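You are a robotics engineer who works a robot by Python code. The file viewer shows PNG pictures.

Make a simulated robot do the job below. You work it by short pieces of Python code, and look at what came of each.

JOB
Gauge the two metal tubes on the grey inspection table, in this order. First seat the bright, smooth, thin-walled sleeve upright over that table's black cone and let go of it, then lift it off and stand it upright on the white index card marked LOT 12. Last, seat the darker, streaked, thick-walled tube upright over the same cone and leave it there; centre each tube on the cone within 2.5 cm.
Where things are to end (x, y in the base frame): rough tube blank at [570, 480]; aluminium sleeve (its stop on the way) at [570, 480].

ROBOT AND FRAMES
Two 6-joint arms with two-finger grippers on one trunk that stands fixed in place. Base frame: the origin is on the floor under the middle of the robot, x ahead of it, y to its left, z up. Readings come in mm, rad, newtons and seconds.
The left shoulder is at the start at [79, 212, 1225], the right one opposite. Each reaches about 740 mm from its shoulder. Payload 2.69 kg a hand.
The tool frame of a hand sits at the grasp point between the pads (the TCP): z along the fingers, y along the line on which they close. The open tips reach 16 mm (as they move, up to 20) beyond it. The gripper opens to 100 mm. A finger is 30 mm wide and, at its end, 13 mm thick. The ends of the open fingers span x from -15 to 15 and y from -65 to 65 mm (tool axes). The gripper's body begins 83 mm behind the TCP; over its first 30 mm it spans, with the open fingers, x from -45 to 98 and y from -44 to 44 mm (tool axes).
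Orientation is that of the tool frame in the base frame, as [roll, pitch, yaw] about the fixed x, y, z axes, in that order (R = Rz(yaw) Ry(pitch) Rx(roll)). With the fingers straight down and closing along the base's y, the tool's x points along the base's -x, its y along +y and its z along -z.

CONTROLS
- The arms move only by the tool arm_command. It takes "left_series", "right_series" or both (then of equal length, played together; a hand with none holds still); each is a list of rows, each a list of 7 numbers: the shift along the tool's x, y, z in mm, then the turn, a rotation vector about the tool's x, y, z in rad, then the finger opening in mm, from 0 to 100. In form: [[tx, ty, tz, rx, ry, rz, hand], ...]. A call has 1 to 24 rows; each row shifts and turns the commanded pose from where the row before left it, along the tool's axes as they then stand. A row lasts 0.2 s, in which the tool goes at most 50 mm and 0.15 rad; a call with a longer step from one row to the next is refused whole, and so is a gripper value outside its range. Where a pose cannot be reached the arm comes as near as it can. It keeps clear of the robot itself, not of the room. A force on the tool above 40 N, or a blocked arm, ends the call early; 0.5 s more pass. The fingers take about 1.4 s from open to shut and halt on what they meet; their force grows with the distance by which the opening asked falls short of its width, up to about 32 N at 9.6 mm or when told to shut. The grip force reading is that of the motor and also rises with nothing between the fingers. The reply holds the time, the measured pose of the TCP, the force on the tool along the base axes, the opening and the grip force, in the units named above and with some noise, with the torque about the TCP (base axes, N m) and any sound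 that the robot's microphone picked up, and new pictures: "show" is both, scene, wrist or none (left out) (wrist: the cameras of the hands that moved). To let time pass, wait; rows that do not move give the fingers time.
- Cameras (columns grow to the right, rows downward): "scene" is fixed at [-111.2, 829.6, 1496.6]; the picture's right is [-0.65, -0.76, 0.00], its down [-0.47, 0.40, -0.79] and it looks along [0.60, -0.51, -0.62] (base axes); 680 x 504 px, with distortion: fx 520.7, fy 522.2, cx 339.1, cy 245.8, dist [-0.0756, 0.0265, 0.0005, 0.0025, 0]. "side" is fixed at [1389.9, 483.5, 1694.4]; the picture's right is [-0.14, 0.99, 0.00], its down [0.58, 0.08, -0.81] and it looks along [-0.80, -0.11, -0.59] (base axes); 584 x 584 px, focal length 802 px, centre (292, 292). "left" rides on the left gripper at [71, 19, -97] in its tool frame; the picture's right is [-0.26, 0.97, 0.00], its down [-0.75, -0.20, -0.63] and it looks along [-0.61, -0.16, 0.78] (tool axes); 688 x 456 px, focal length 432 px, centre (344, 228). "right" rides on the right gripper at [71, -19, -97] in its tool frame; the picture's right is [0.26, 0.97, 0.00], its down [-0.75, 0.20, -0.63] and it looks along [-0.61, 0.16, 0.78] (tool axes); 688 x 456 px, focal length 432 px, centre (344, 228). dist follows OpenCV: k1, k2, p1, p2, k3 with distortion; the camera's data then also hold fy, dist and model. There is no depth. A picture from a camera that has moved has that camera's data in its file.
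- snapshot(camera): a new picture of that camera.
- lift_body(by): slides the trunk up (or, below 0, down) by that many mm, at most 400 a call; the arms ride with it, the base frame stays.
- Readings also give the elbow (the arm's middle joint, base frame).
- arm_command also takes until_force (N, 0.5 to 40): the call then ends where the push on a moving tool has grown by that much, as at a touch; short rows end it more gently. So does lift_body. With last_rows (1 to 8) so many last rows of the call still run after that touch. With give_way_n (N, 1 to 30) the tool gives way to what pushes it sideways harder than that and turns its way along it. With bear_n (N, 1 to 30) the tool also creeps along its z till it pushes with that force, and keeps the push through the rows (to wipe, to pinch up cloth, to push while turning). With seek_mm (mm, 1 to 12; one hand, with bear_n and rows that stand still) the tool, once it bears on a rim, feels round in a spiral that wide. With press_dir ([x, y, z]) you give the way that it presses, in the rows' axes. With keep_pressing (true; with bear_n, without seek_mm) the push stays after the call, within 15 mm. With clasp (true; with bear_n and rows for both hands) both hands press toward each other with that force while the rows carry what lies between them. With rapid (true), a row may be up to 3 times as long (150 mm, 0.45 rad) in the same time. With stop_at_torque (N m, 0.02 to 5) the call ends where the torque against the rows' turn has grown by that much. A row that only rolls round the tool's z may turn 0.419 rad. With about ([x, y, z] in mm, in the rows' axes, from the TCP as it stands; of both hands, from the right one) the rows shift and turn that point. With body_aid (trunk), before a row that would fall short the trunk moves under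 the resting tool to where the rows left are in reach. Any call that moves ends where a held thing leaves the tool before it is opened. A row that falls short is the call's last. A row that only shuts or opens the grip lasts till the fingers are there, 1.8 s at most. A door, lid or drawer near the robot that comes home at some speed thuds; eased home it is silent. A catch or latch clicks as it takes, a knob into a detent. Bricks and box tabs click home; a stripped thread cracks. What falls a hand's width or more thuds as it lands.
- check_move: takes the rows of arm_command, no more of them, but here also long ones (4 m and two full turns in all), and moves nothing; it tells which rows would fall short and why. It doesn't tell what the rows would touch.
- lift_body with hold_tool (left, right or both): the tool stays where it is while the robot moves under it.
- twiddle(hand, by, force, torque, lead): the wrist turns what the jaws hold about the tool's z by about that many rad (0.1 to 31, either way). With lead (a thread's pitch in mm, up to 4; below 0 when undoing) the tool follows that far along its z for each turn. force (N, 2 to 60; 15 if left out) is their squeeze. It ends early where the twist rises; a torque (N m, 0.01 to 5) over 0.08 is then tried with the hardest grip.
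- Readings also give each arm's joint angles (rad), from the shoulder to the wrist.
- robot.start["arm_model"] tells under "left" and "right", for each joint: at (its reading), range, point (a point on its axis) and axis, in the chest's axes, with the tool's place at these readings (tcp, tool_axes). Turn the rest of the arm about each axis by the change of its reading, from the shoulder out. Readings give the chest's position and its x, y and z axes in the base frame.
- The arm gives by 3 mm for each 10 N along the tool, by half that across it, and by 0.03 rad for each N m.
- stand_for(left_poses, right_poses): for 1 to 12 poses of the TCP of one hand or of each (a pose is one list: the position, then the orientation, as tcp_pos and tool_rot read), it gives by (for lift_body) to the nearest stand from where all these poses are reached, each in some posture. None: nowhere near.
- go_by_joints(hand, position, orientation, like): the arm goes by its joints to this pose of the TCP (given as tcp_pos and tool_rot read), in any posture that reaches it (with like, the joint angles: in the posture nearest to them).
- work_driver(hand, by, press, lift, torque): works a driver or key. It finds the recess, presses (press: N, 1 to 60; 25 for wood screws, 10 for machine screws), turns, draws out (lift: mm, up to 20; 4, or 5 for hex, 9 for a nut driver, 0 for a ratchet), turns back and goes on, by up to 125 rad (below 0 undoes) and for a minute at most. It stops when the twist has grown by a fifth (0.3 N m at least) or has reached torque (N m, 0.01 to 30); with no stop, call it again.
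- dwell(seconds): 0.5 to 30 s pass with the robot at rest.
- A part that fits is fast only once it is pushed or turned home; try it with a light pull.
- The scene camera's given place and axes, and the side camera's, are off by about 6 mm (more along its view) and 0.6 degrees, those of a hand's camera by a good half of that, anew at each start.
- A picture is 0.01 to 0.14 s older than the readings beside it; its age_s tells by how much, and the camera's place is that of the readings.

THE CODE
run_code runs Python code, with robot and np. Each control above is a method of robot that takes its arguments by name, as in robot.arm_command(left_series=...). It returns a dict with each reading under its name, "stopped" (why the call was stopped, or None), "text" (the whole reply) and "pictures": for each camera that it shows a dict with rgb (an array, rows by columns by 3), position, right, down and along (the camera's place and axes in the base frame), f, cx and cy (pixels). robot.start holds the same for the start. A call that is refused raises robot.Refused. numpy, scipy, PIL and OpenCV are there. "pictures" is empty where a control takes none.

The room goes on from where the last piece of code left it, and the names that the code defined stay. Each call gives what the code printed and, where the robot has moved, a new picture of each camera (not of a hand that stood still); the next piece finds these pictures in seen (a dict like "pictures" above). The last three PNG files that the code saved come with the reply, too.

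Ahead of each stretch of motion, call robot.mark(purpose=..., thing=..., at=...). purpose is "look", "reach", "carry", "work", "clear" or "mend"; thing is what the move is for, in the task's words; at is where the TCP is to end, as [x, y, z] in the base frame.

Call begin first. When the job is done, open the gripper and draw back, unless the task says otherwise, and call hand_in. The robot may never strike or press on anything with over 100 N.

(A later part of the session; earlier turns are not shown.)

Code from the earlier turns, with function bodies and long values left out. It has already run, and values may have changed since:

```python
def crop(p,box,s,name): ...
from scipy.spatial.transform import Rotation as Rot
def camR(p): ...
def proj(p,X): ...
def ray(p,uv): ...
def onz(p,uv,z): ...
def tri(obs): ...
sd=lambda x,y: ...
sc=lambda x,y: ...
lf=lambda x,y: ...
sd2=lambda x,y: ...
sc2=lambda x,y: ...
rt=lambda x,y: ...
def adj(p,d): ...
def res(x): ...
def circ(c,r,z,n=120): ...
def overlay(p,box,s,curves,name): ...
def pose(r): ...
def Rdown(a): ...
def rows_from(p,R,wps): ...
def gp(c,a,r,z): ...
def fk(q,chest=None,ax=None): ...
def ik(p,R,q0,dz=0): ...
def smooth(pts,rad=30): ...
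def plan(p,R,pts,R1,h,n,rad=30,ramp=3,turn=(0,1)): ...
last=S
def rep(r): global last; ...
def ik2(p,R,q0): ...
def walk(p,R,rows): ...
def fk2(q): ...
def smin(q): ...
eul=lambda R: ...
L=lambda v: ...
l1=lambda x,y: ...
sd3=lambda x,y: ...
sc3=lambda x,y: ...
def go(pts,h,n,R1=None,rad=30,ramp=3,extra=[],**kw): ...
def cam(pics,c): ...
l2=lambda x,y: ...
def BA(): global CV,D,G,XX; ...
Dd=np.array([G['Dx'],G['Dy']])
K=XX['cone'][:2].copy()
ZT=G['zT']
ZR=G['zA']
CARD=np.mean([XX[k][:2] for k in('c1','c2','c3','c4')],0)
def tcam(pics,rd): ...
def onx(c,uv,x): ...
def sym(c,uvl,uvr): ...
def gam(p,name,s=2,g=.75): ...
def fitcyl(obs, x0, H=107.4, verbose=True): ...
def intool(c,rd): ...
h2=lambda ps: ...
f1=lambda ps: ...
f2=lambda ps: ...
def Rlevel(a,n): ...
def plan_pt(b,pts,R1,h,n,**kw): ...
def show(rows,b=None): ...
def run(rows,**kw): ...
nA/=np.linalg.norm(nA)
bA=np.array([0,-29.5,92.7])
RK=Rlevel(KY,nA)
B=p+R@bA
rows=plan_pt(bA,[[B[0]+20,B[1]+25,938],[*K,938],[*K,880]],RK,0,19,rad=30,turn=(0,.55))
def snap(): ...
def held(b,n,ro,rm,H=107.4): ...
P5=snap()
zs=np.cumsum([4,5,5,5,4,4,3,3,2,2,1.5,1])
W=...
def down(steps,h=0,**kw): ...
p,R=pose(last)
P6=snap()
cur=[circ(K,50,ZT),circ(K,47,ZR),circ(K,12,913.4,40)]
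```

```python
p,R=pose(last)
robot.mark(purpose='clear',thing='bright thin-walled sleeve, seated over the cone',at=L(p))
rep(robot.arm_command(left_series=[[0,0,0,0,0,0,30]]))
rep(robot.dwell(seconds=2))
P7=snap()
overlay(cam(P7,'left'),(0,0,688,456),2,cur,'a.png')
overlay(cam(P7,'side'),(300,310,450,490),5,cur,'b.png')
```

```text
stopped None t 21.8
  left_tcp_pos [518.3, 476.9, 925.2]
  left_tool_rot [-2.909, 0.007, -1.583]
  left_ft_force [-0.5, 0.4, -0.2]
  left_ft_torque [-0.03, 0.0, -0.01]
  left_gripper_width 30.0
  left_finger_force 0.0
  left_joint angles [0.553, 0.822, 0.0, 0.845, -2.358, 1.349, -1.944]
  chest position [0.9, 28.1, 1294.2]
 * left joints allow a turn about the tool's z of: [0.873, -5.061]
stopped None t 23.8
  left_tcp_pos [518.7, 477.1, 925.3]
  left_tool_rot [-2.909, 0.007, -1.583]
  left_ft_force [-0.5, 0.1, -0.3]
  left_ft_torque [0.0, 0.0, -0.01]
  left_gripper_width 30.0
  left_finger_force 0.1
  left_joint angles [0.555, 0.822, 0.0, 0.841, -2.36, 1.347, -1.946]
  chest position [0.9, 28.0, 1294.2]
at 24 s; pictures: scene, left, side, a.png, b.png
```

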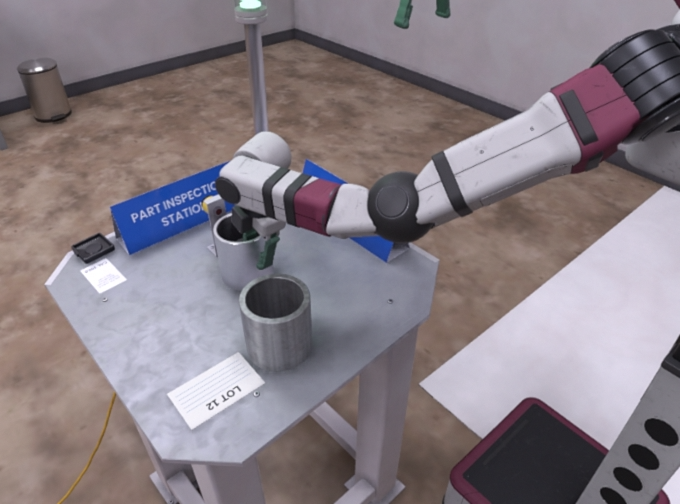

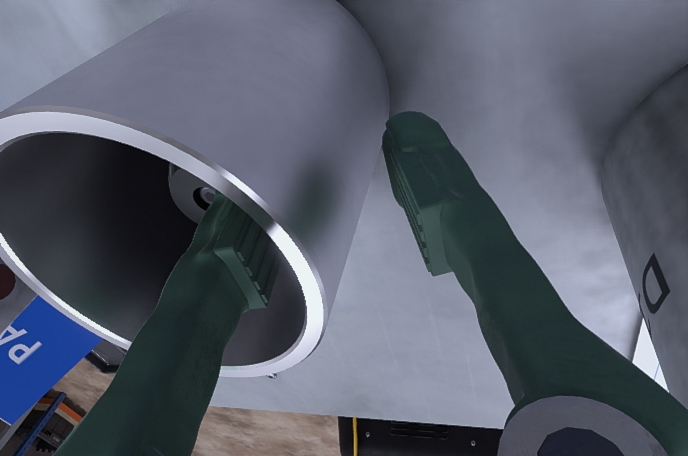

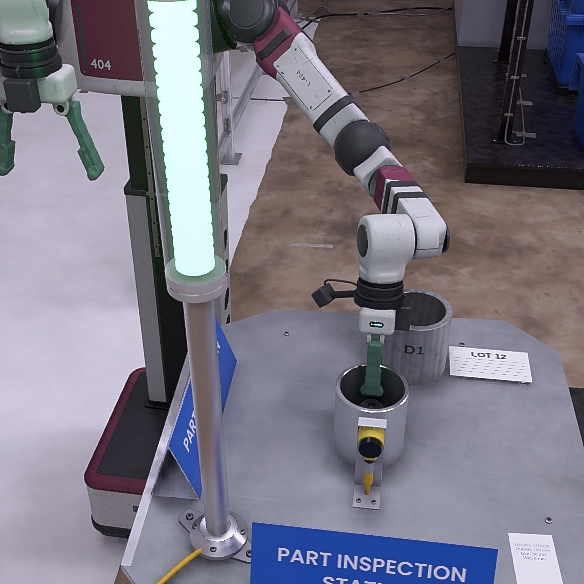

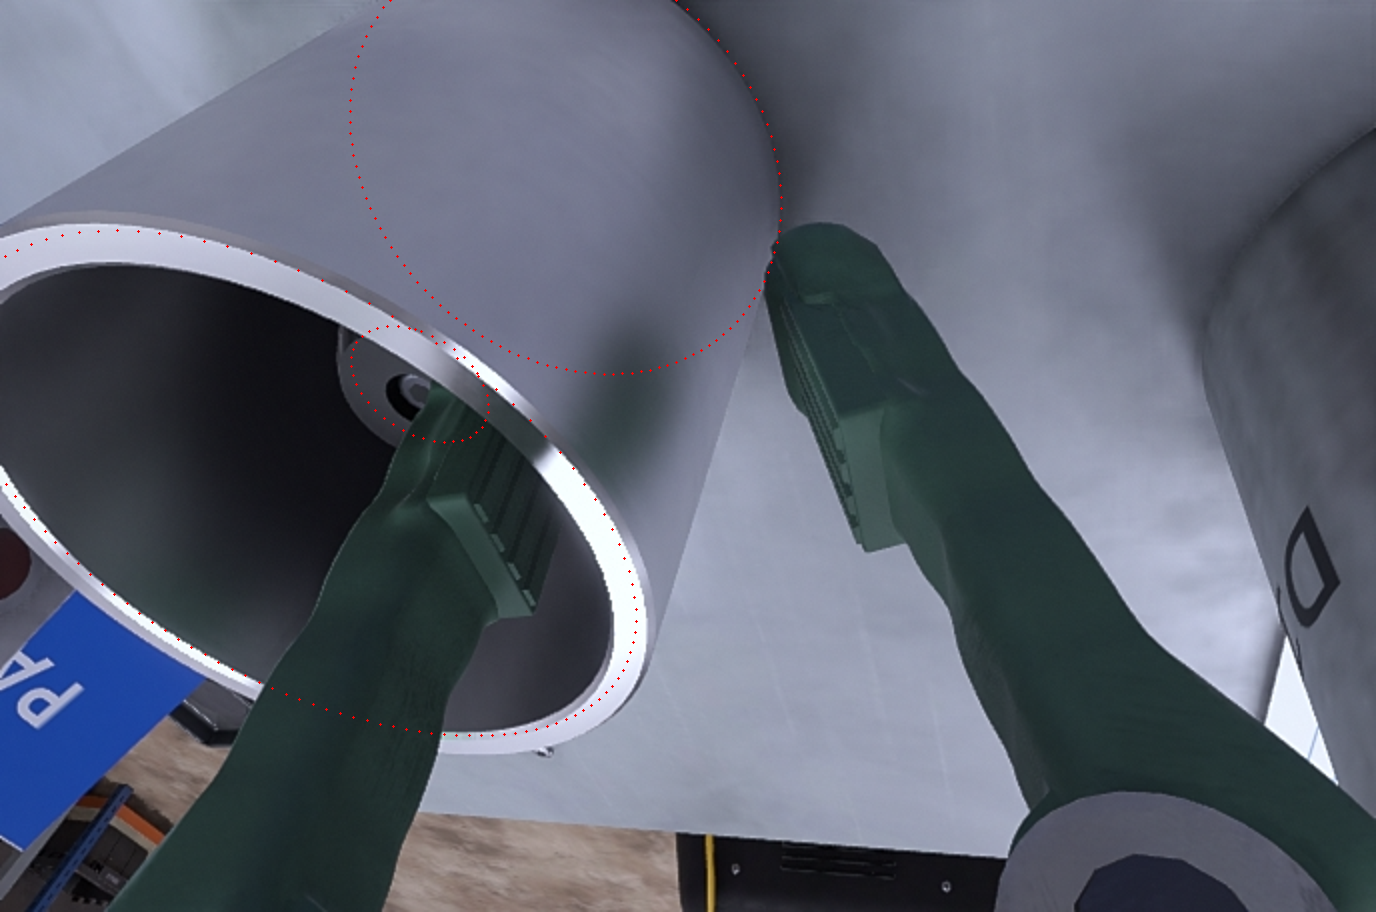

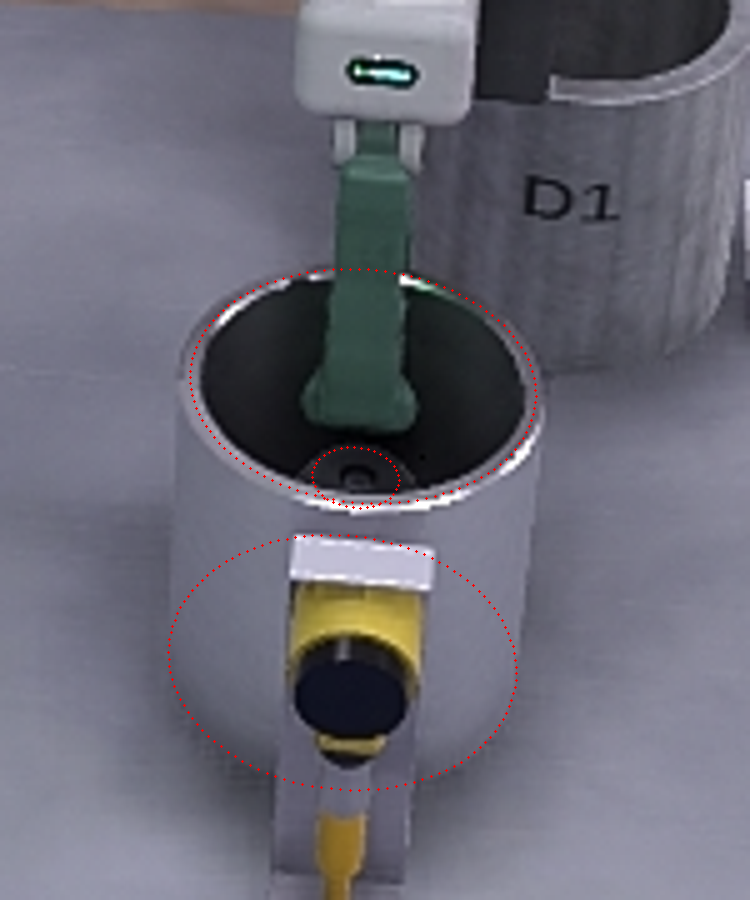

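```python
p,R=pose(last)
robot.mark(purpose='reach',thing='bright thin-walled sleeve',at=L(p))
rep(robot.arm_command(left_series=[[0,0,0,0,0,0,0]]))
p,R=pose(last)
bA2=R.T@(np.r_[K+[0.5,0],ZT]-p); nA2=R.T@np.array([0,0,-1.]); print(bA2,np.degrees(np.arcsin(nA2[:2])),CARD)
CT=CARD+[0,1]
RCd=Rlevel(185,nA2)
rows=plan_pt(bA2,[[*(K+[.5,0]),955],[475,CT[1],945],[*CT,915],[*CT,866]],RCd,0,24,rad=38,turn=(.3,.8))
show(rows,bA2)
print([round(float(np.linalg.norm((P+Q@bA2)[:2]-Dd))-104) for P,Q in walk(p,R,rows)])
```

```text
stopped None t 25.4
  left_tcp_pos [516.9, 477.2, 926.2]
  left_tool_rot [-2.911, 0.001, -1.576]
  left_ft_force [-0.1, 0.3, 0.1]
  left_ft_torque [-0.04, 0.08, 0.06]
  left_gripper_width 6.8
  left_finger_force 32.1
  left_joint angles [0.562, 0.822, 0.0, 0.829, -2.358, 1.349, -1.946]
  chest position [1.0, 28.2, 1294.2]
 * left joints allow a turn about the tool's z of: [0.873, -5.061]
[ -0.15388131 -29.65644658  93.64907565] [ 0.05729578 13.21197911] [371.0651529  660.15765406]
[517. 477. 932.] [567. 477. 848.] [ 0.56  0.83  0.    0.85 -2.35  1.37 -1.94] 0.0 5.9
[517. 477. 944.] [567. 477. 860.] [ 0.56  0.85 -0.    0.88 -2.34  1.4  -1.92] 0.0 11.8
[517. 477. 962.] [567. 477. 877.] [ 0.57  0.87 -0.    0.93 -2.33  1.45 -1.89] 0.0 17.7
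[517. 477. 982.] [567. 477. 898.] [ 0.58  0.9   0.    0.97 -2.31  1.5  -1.87] 0.0 20.7
[ 517.  477. 1003.] [567. 477. 919.] [ 0.6   0.93 -0.    1.01 -2.3   1.56 -1.85] 0.0 20.7
[ 515.  481. 1023.] [565. 481. 939.] [ 0.62  0.96 -0.    1.03 -2.27  1.6  -1.84] 0.0 20.5
[ 508.  495. 1036.] [558. 495. 951.] [ 0.61  1.01 -0.    1.02 -2.23  1.61 -1.86] 0.0 20.2
[ 499.  514. 1037.] [549. 514. 953.] [ 0.59  1.05 -0.    0.99 -2.19  1.59 -1.9 ] 0.0 20.5
[ 489.  532. 1036.] [540. 532. 952.] [ 0.57  1.09  0.    0.96 -2.16  1.57 -1.94] 0.0 20.3
[ 480.  550. 1035.] [530. 551. 951.] [ 0.55  1.12  0.    0.91 -2.12  1.54 -1.98] 0.0 20.3
[ 471.  568. 1034.] [521. 569. 950.] [ 0.54  1.15 -0.    0.86 -2.09  1.52 -2.03] 0.0 20.3
[ 462.  586. 1033.] [512. 588. 949.] [ 0.53  1.17 -0.    0.8  -2.07  1.49 -2.09] 0.0 20.3
[ 452.  604. 1032.] [503. 606. 948.] [ 0.53  1.19  0.    0.73 -2.05  1.47 -2.15] 0.0 20.3
[ 443.  622. 1031.] [493. 625. 947.] [ 0.54  1.21  0.    0.64 -2.04  1.45 -2.22] 0.0 20.3
[ 432.  639. 1030.] [482. 642. 945.] [ 0.54  1.23 -0.    0.56 -2.02  1.43 -2.29] 0.0 20.3
[ 416.  651. 1026.] [466. 655. 942.] [ 0.5   1.25  0.    0.54 -1.97  1.41 -2.32] 0.0 20.3
[ 397.  657. 1021.] [447. 661. 937.] [ 0.39  1.29 -0.    0.61 -1.88  1.39 -2.31] 0.0 20.5
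[ 377.  657. 1016.] [427. 661. 931.] [ 0.25  1.32  0.    0.7  -1.78  1.36 -2.26] 0.0 20.7
[ 357.  657. 1010.] [407. 661. 926.] [ 0.12  1.36  0.    0.79 -1.67  1.31 -2.24] 0.0 20.7
[ 339.  657. 1001.] [389. 661. 917.] [-0.    1.38 -0.    0.84 -1.58  1.25 -2.23] 0.0 20.6
[326. 657. 985.] [376. 661. 901.] [-0.07  1.37 -0.    0.86 -1.55  1.19 -2.25] 0.0 20.5
[321. 657. 968.] [371. 661. 884.] [-0.07  1.33 -0.    0.84 -1.56  1.17 -2.27] 0.0 17.7
[321. 657. 956.] [371. 661. 872.] [-0.06  1.3  -0.    0.82 -1.59  1.16 -2.29] 0.0 11.8
[321. 657. 950.] [371. 661. 866.] [-0.05  1.29 -0.    0.8  -1.6   1.15 -2.3 ] 0.0 5.9
every row is in reach
[91, 91, 91, 91, 91, 88, 78, 65, 55, 46, 40, 37, 37, 40, 43, 43, 38, 30, 25, 22, 22, 22, 22, 22]
at 25 s; pictures: scene, left, side
```

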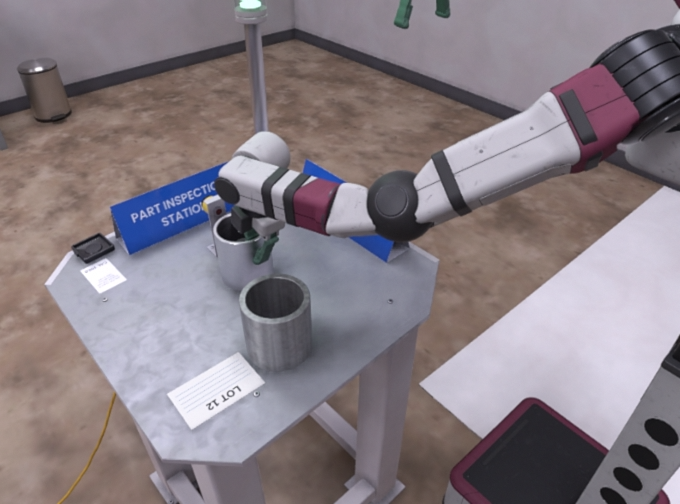

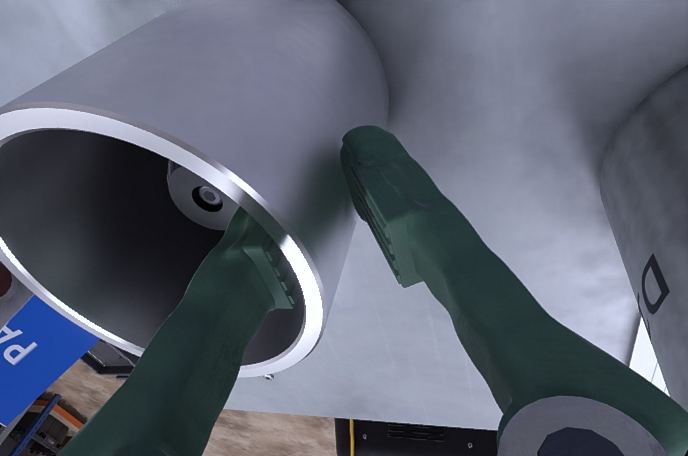

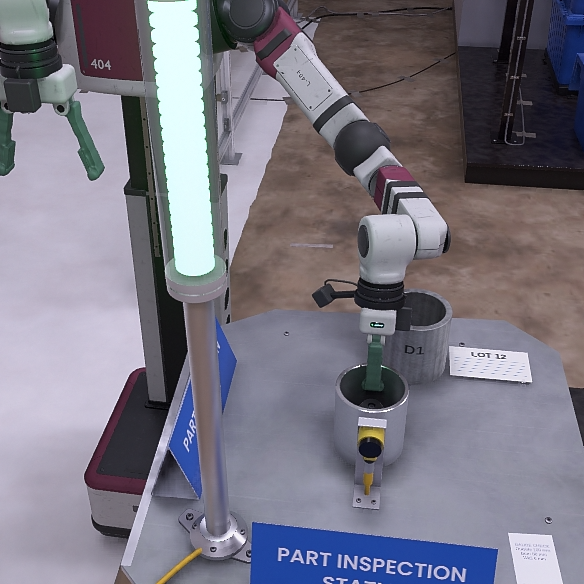

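```python
robot.mark(purpose='carry',thing='bright thin-walled sleeve, to the LOT 12 card',at=L(np.r_[CT,844]-RCd@bA2))
r=run(rows)
P8=snap(); p,R=pose(last); print(p+R@bA2,R@nA2)
def poly(ks): return np.vstack([np.linspace(XX[a],XX[b],25) for a,b in zip(ks,ks[1:]+ks[:1])])
cardo=poly(['c1','c2','c3','c4'])
cur=held(bA2,nA2,50,47)+[circ(CT,50,844),cardo,circ(Dd,44.4,949.8)]
overlay(cam(P8,'left'),(0,0,688,456),2,cur,'a.png')
overlay(cam(P8,'side'),(370,240,570,420),5,cur,'b.png')
overlay(cam(P8,'scene'),(130,260,330,450),5,cur,'c.png')
```

```text
stopped None t 31.0
  left_tcp_pos [322.8, 657.6, 949.9]
  left_tool_rot [-2.91, -0.003, -1.491]
  left_ft_force [0.6, 0.4, -5.2]
  left_ft_torque [-0.03, 0.25, 0.04]
  left_gripper_width 7.1
  left_finger_force 31.3
  left_joint angles [-0.038, 1.285, 0.0, 0.791, -1.604, 1.155, -2.316]
  chest position [2.3, 29.7, 1294.4]
 * left joints allow a turn about the tool's z of: [0.524, -5.411]
[373.00741727 661.51543159 865.55806191] [ 0.00131566 -0.00390755 -0.9999915 ]
at 31 s; pictures: scene, left, side, a.png, b.png, c.png
```

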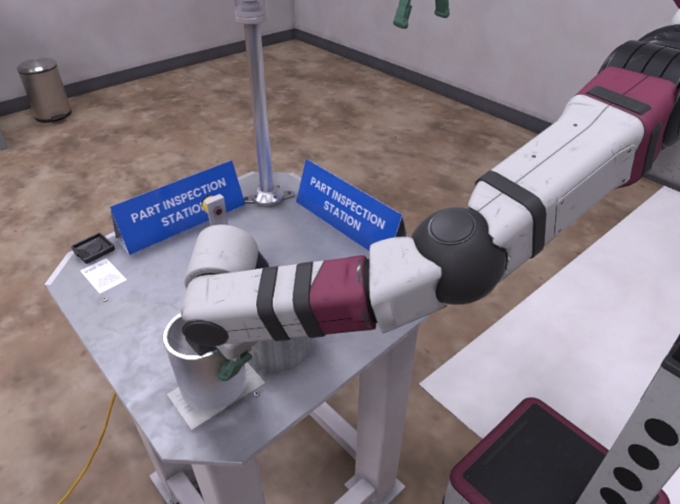

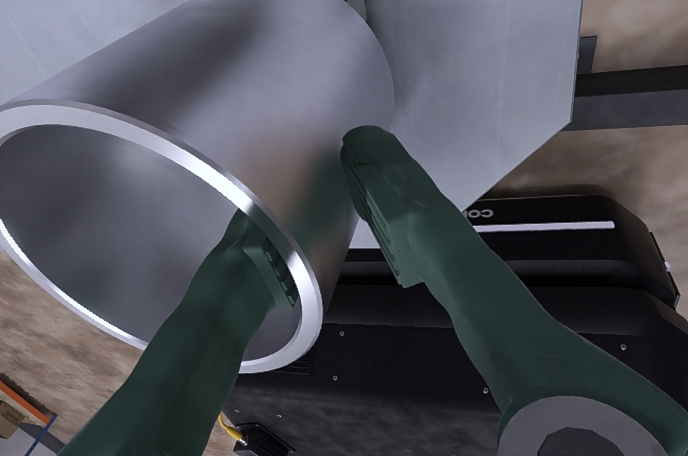

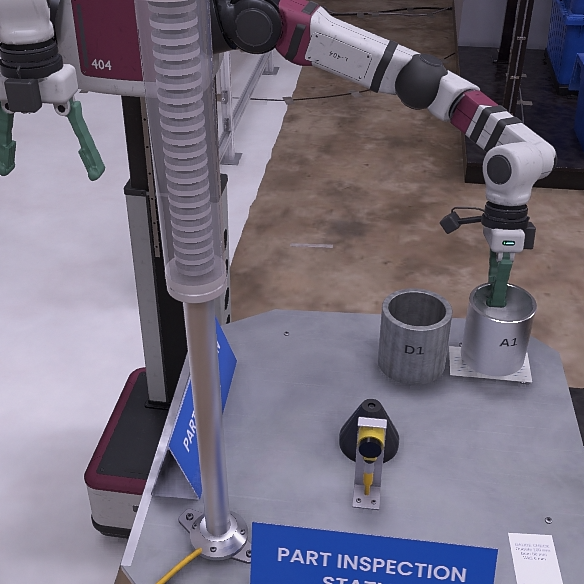

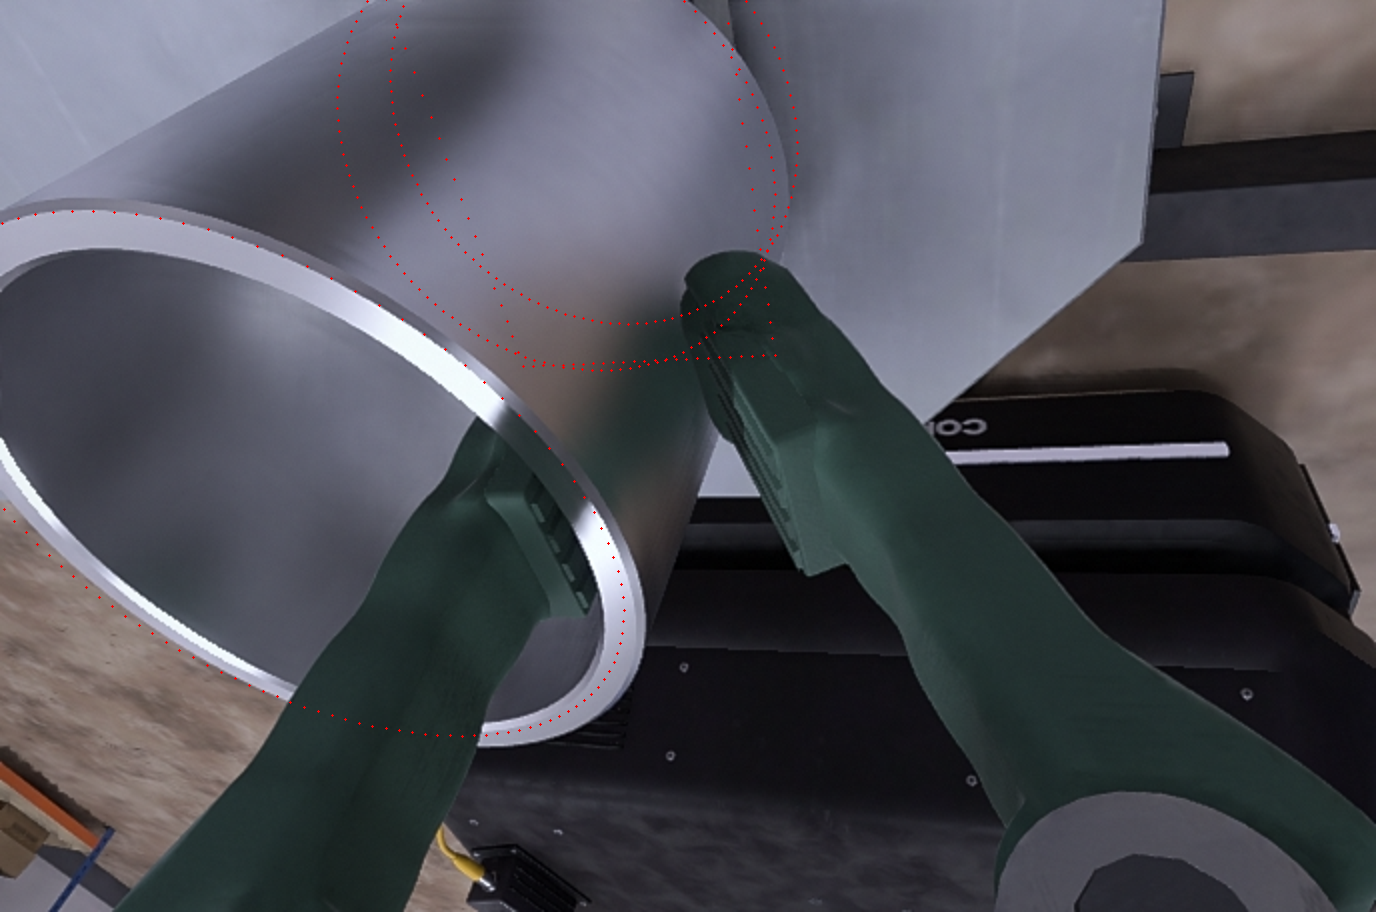

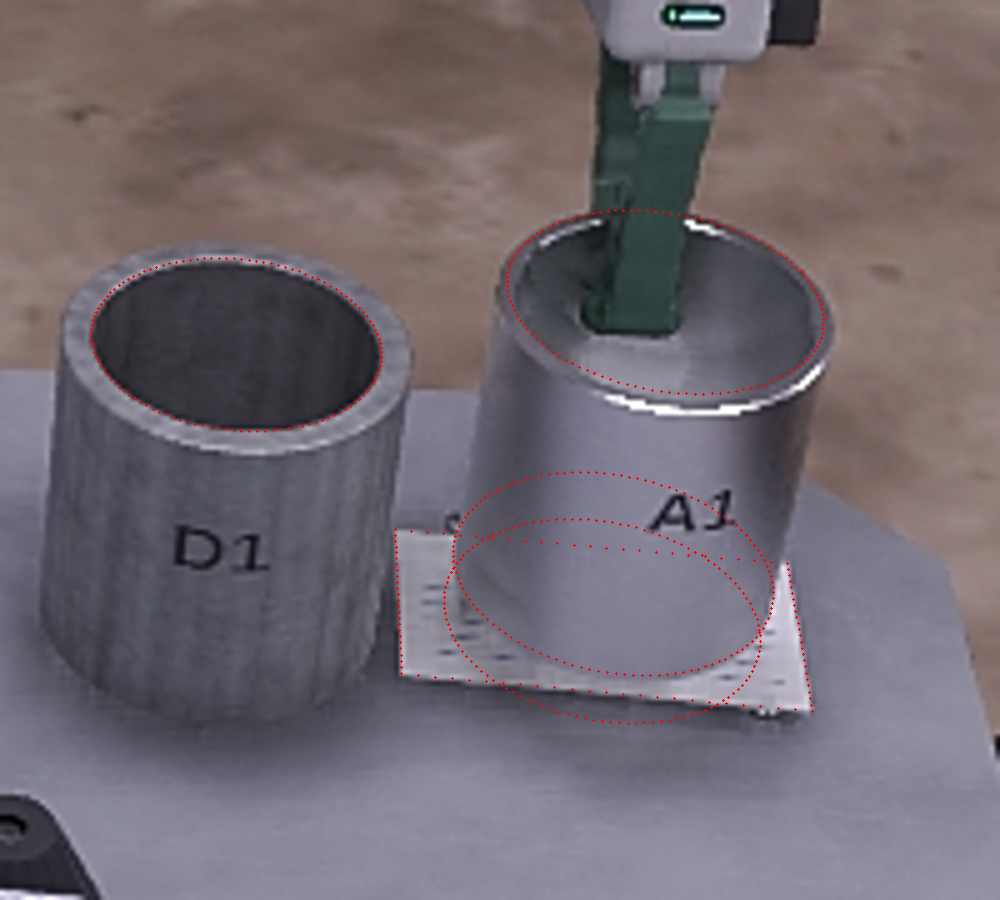

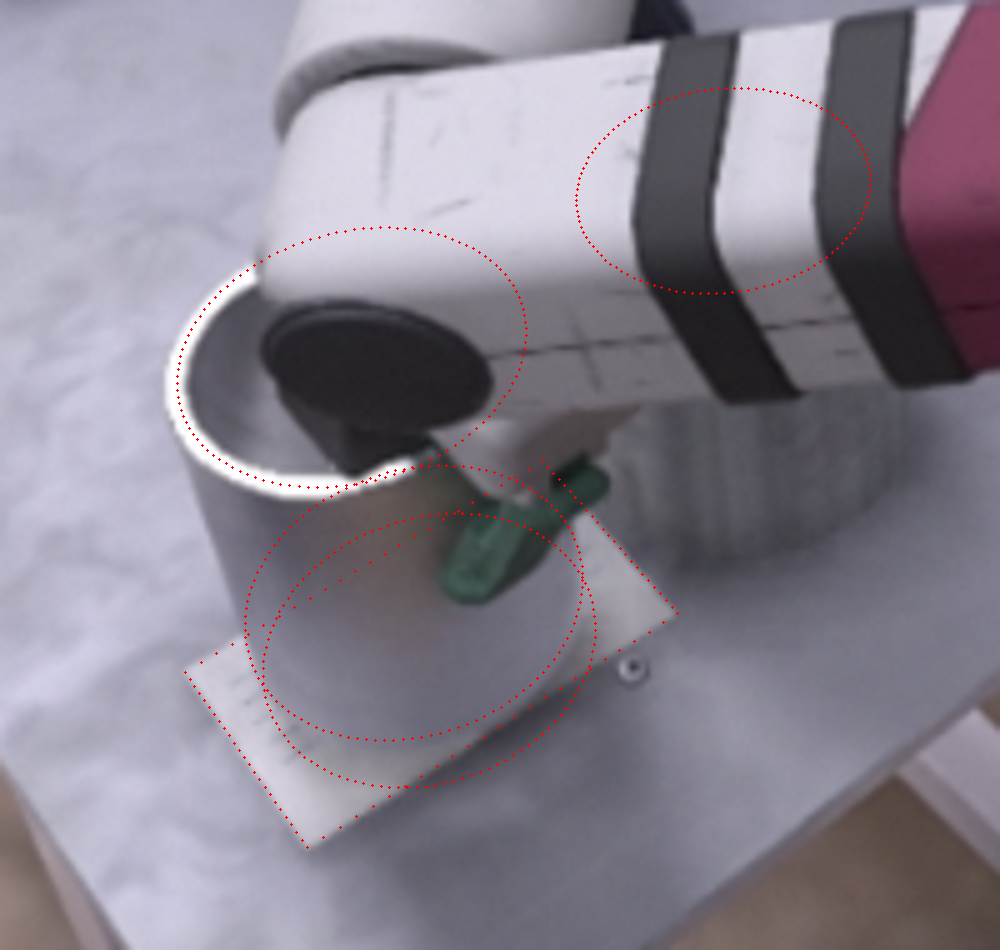

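```python
def lower(b,steps,dxy=(0,0),roll=0,nb=4,**kw):
    p,R=pose(last); B=p+R@b; W=[]
    for i,z in enumerate(np.cumsum(steps)):
        k=min(1,(i+1)/nb); Q=R@Rot.from_rotvec([roll*k,0,0]).as_matrix(); W.append((B+np.r_[np.array(dxy)*k,-z]-Q@b,Q,0))
    return run(rows_from(p,R,W),**kw)
r=lower(bA2,[3,4,4,3,2,1.5,1,1,1,.8,.8,.8,.8,.8,.8],dxy=(-.5,-.5),roll=0.03,until_force=5)
p,R=pose(last); print(p+R@bA2)
```

```text
stopped stopped in row 12 (left hand): the force on the tool changed by as much as was asked; the commanded pose now lies on the row's line, as far along as the tool got t 33.9
  left_tcp_pos [317.0, 658.7, 927.8]
  left_tool_rot [-2.876, -0.007, -1.484]
  left_ft_force [-1.2, 0.5, -2.3]
  left_ft_torque [-0.07, 0.16, 0.02]
  left_gripper_width 6.9
  left_finger_force 31.7
  left_joint angles [-0.068, 1.239, 0.0, 0.768, -1.573, 1.084, -2.361]
  chest position [0.3, 28.6, 1294.7]
 * left joints allow a turn about the tool's z of: [0.349, -5.411]
 * stopped in row 12 (left hand): the force on the tool changed by as much as was asked; the commanded pose now lies on the row's line, as far along as the tool got
[370.03423856 662.88898249 845.21973698]
at 34 s; pictures: scene, right, left, side
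```

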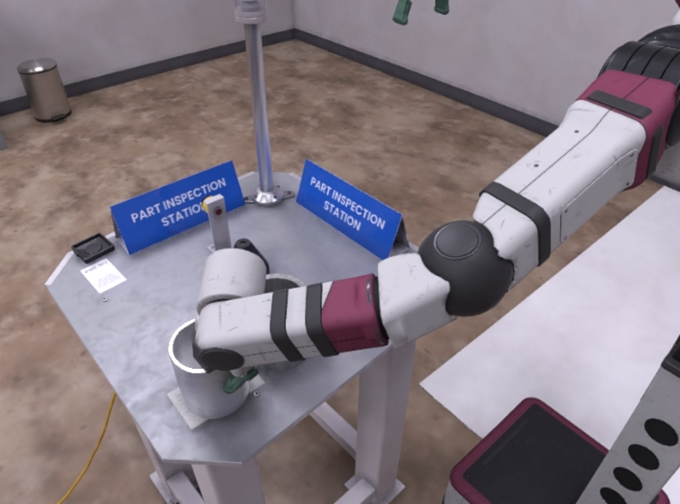

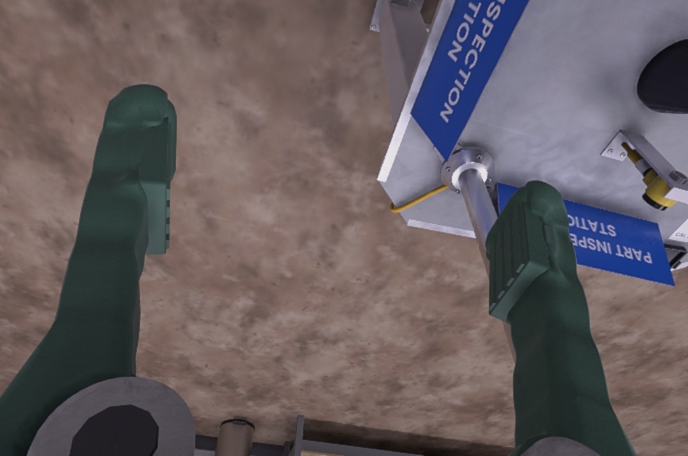

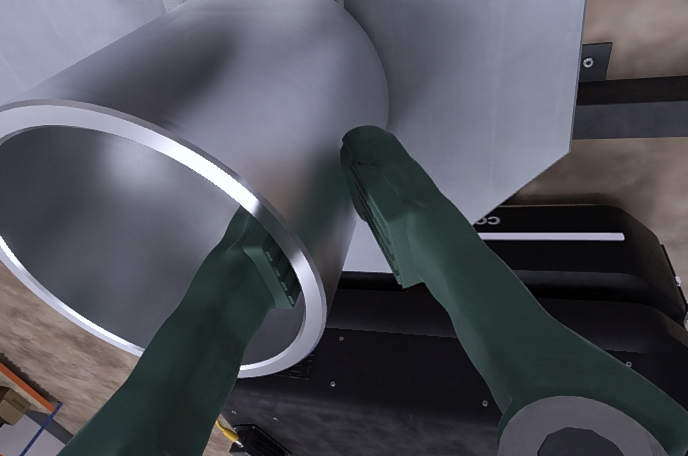

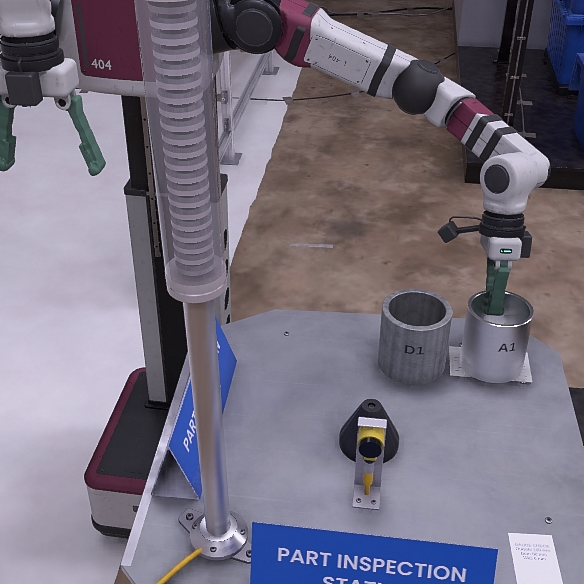

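```python
p,R=pose(last)
robot.mark(purpose='clear',thing='bright thin-walled sleeve, on the LOT 12 card',at=L(p))
rep(robot.arm_command(left_series=[[0,0,0,0,0,0,34]]))
p,R=pose(last)
DY=182
RD=Rdown(DY)@Rot.from_rotvec([np.radians(13),0,0]).as_matrix(); gD=gp(Dd,DY,-52,925)
robot.mark(purpose='reach',thing='darker thick-walled tube',at=L(gD))
rows=plan(p,R,[[p[0],p[1],1005],[gD[0],gD[1],1005],gD+[0,0,58]],RD,34,14,rad=25,ramp=2,turn=(.3,.9))
r=run(rows)
P9=snap(); rd9=last; print(gD)
cur=[circ(CT,50,844),circ(CT,47,951.5),cardo,circ(Dd,44.4,949.8),circ(Dd,53.8,ZT),circ(K,42.8,ZT)]
overlay(cam(P9,'left'),(0,0,688,456),2,cur,'a.png')
overlay(cam(P9,'side'),(370,240,570,420),5,cur,'b.png')
overlay(cam(P9,'scene'),(130,260,330,450),5,cur,'c.png')
```

```text
stopped None t 35.7
  left_tcp_pos [319.4, 655.0, 927.8]
  left_tool_rot [-2.878, -0.001, -1.489]
  left_ft_force [-0.3, 0.3, -0.4]
  left_ft_torque [0.0, -0.03, 0.04]
  left_gripper_width 34.1
  left_finger_force 0.0
  left_joint angles [-0.056, 1.234, 0.0, 0.768, -1.588, 1.086, -2.361]
  chest position [-0.1, 27.9, 1295.6]
 * left joints allow a turn about the tool's z of: [0.349, -5.411]
stopped None t 39.0
  left_tcp_pos [327.8, 534.8, 982.0]
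  left_tool_rot [-2.912, 0.0, -1.536]
  left_ft_force [1.5, 0.1, -0.4]
  left_ft_torque [-0.03, 0.01, 0.02]
  left_gripper_width 34.1
  left_finger_force 0.1
  left_joint angles [-0.318, 1.473, 0.0, 1.504, -1.621, 1.03, -1.712]
  chest position [-0.1, 28.0, 1295.6]
 * left joints allow a turn about the tool's z of: [1.047, -4.712]
[328.9218314  533.36635306 925.        ]
at 39 s; pictures: scene, left, side, a.png, b.png, c.png
```

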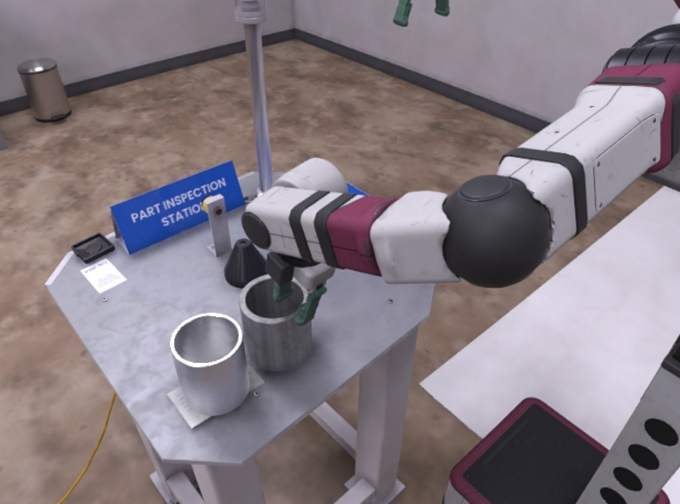

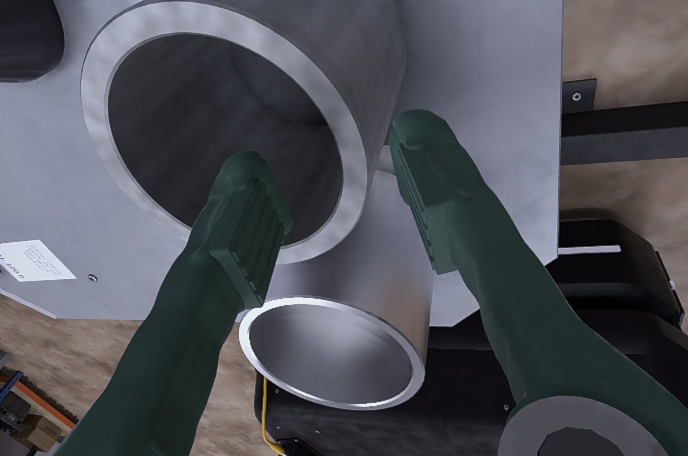

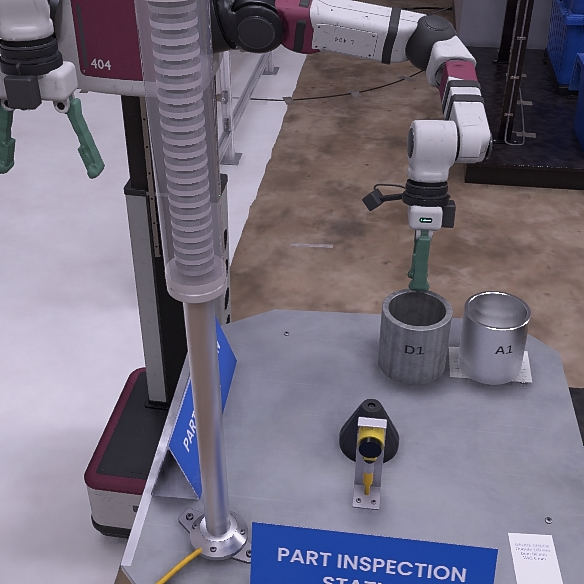

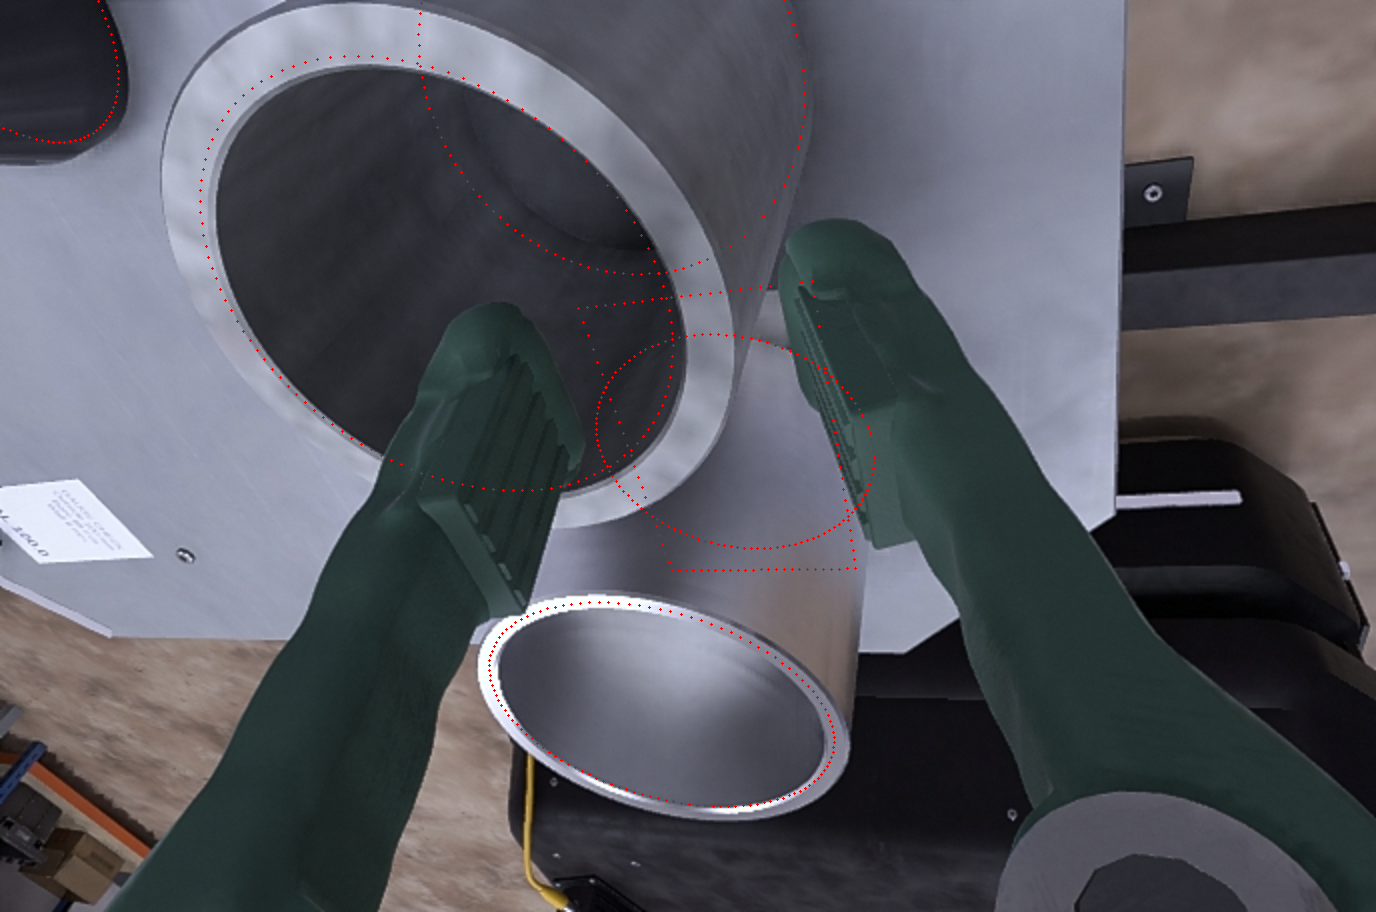

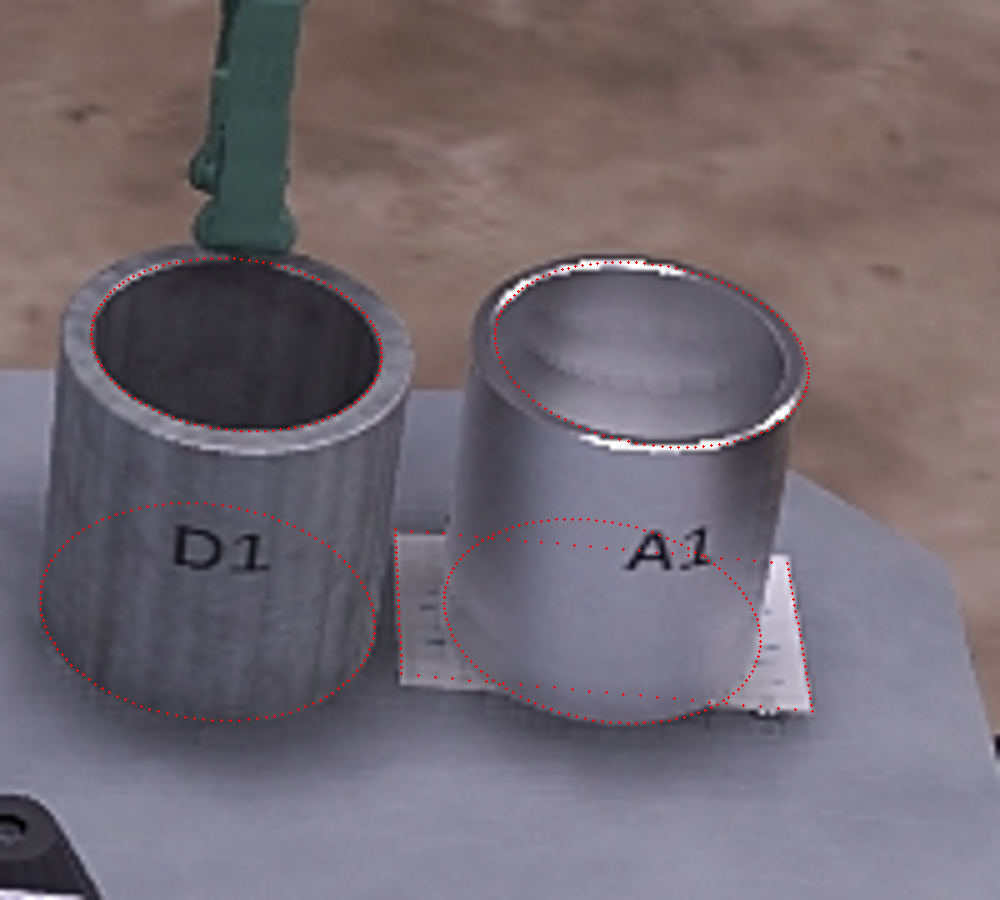

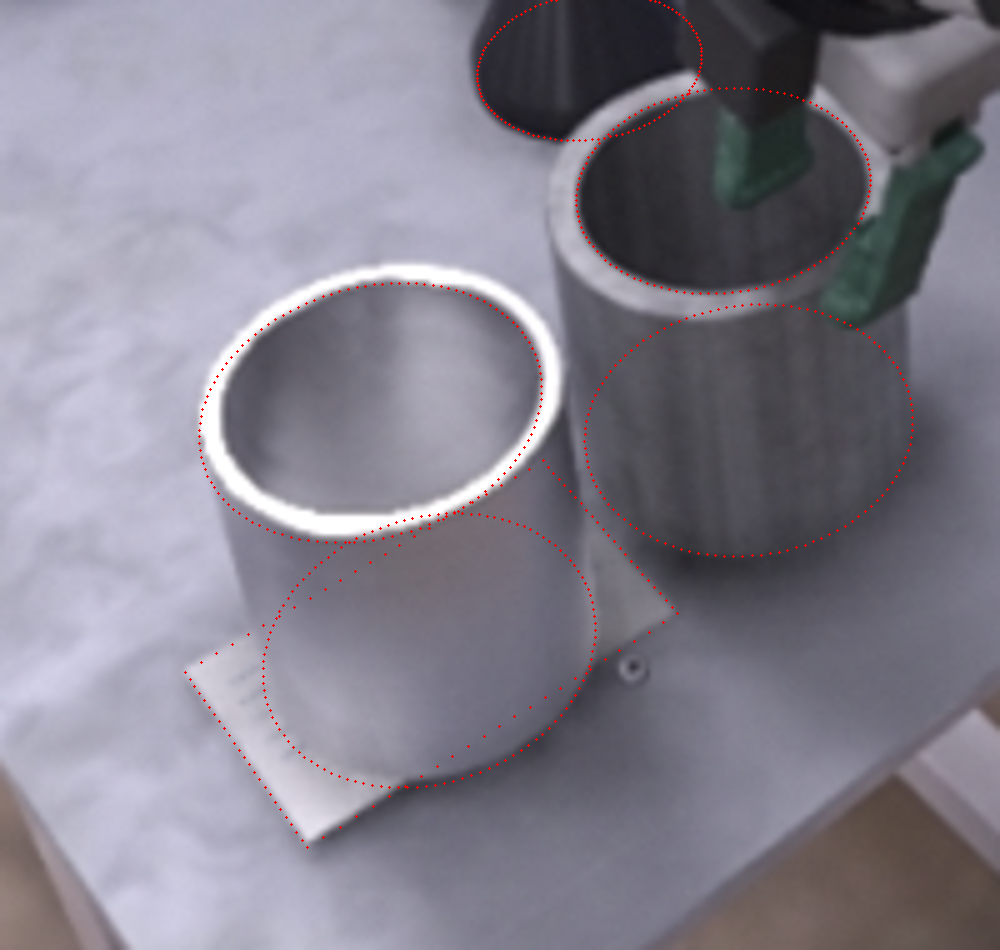

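```python
gD=gp(Dd+[-1.5,0],DY,-52,925)
rows=plan(*pose(last),[gD+[0,0,35],gD],RD,26,6,rad=10,ramp=2)
r=run(rows)
assert r['stopped'] is None and abs(r['left_ft_force'][2])<4
rep(robot.arm_command(left_series=[[0,0,0,0,0,0,0]]))
p,R=pose(last)
bD=R.T@(np.r_[Dd+[-.5,0],ZT]-p); nD=R.T@np.array([0,0,-1.]); print(bD,np.degrees(np.arcsin(nD[:2])))
P10=snap(); rd10=last
overlay(cam(P10,'left'),(0,0,688,456),2,cur,'a.png')
overlay(cam(P10,'side'),(370,240,570,420),5,cur,'b.png')
```

```text
stopped None t 40.5
  left_tcp_pos [326.9, 532.9, 925.3]
  left_tool_rot [-2.917, 0.001, -1.531]
  left_ft_force [0.3, 0.2, 0.1]
  left_ft_torque [-0.01, 0.0, 0.04]
  left_gripper_width 26.1
  left_finger_force 0.0
  left_joint angles [-0.229, 1.25, 0.0, 1.412, -1.827, 1.08, -1.766]
  chest position [-0.3, 27.9, 1295.6]
 * left joints allow a turn about the tool's z of: [1.047, -4.887]
stopped None t 41.4
  left_tcp_pos [328.6, 533.7, 924.8]
  left_tool_rot [-2.917, 0.0, -1.531]
  left_ft_force [1.8, 0.2, -0.1]
  left_ft_torque [-0.01, 0.02, -0.01]
  left_gripper_width 11.8
  left_finger_force 31.7
  left_joint angles [-0.227, 1.25, 0.0, 1.408, -1.824, 1.08, -1.77]
  chest position [0.3, 27.8, 1295.6]
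 * left joints allow a turn about the tool's z of: [1.047, -4.887]
[  0.58055974 -32.02382949  92.44576492] [ 0.         12.86821116]
at 41 s; pictures: scene, left, side, a.png, b.png
```

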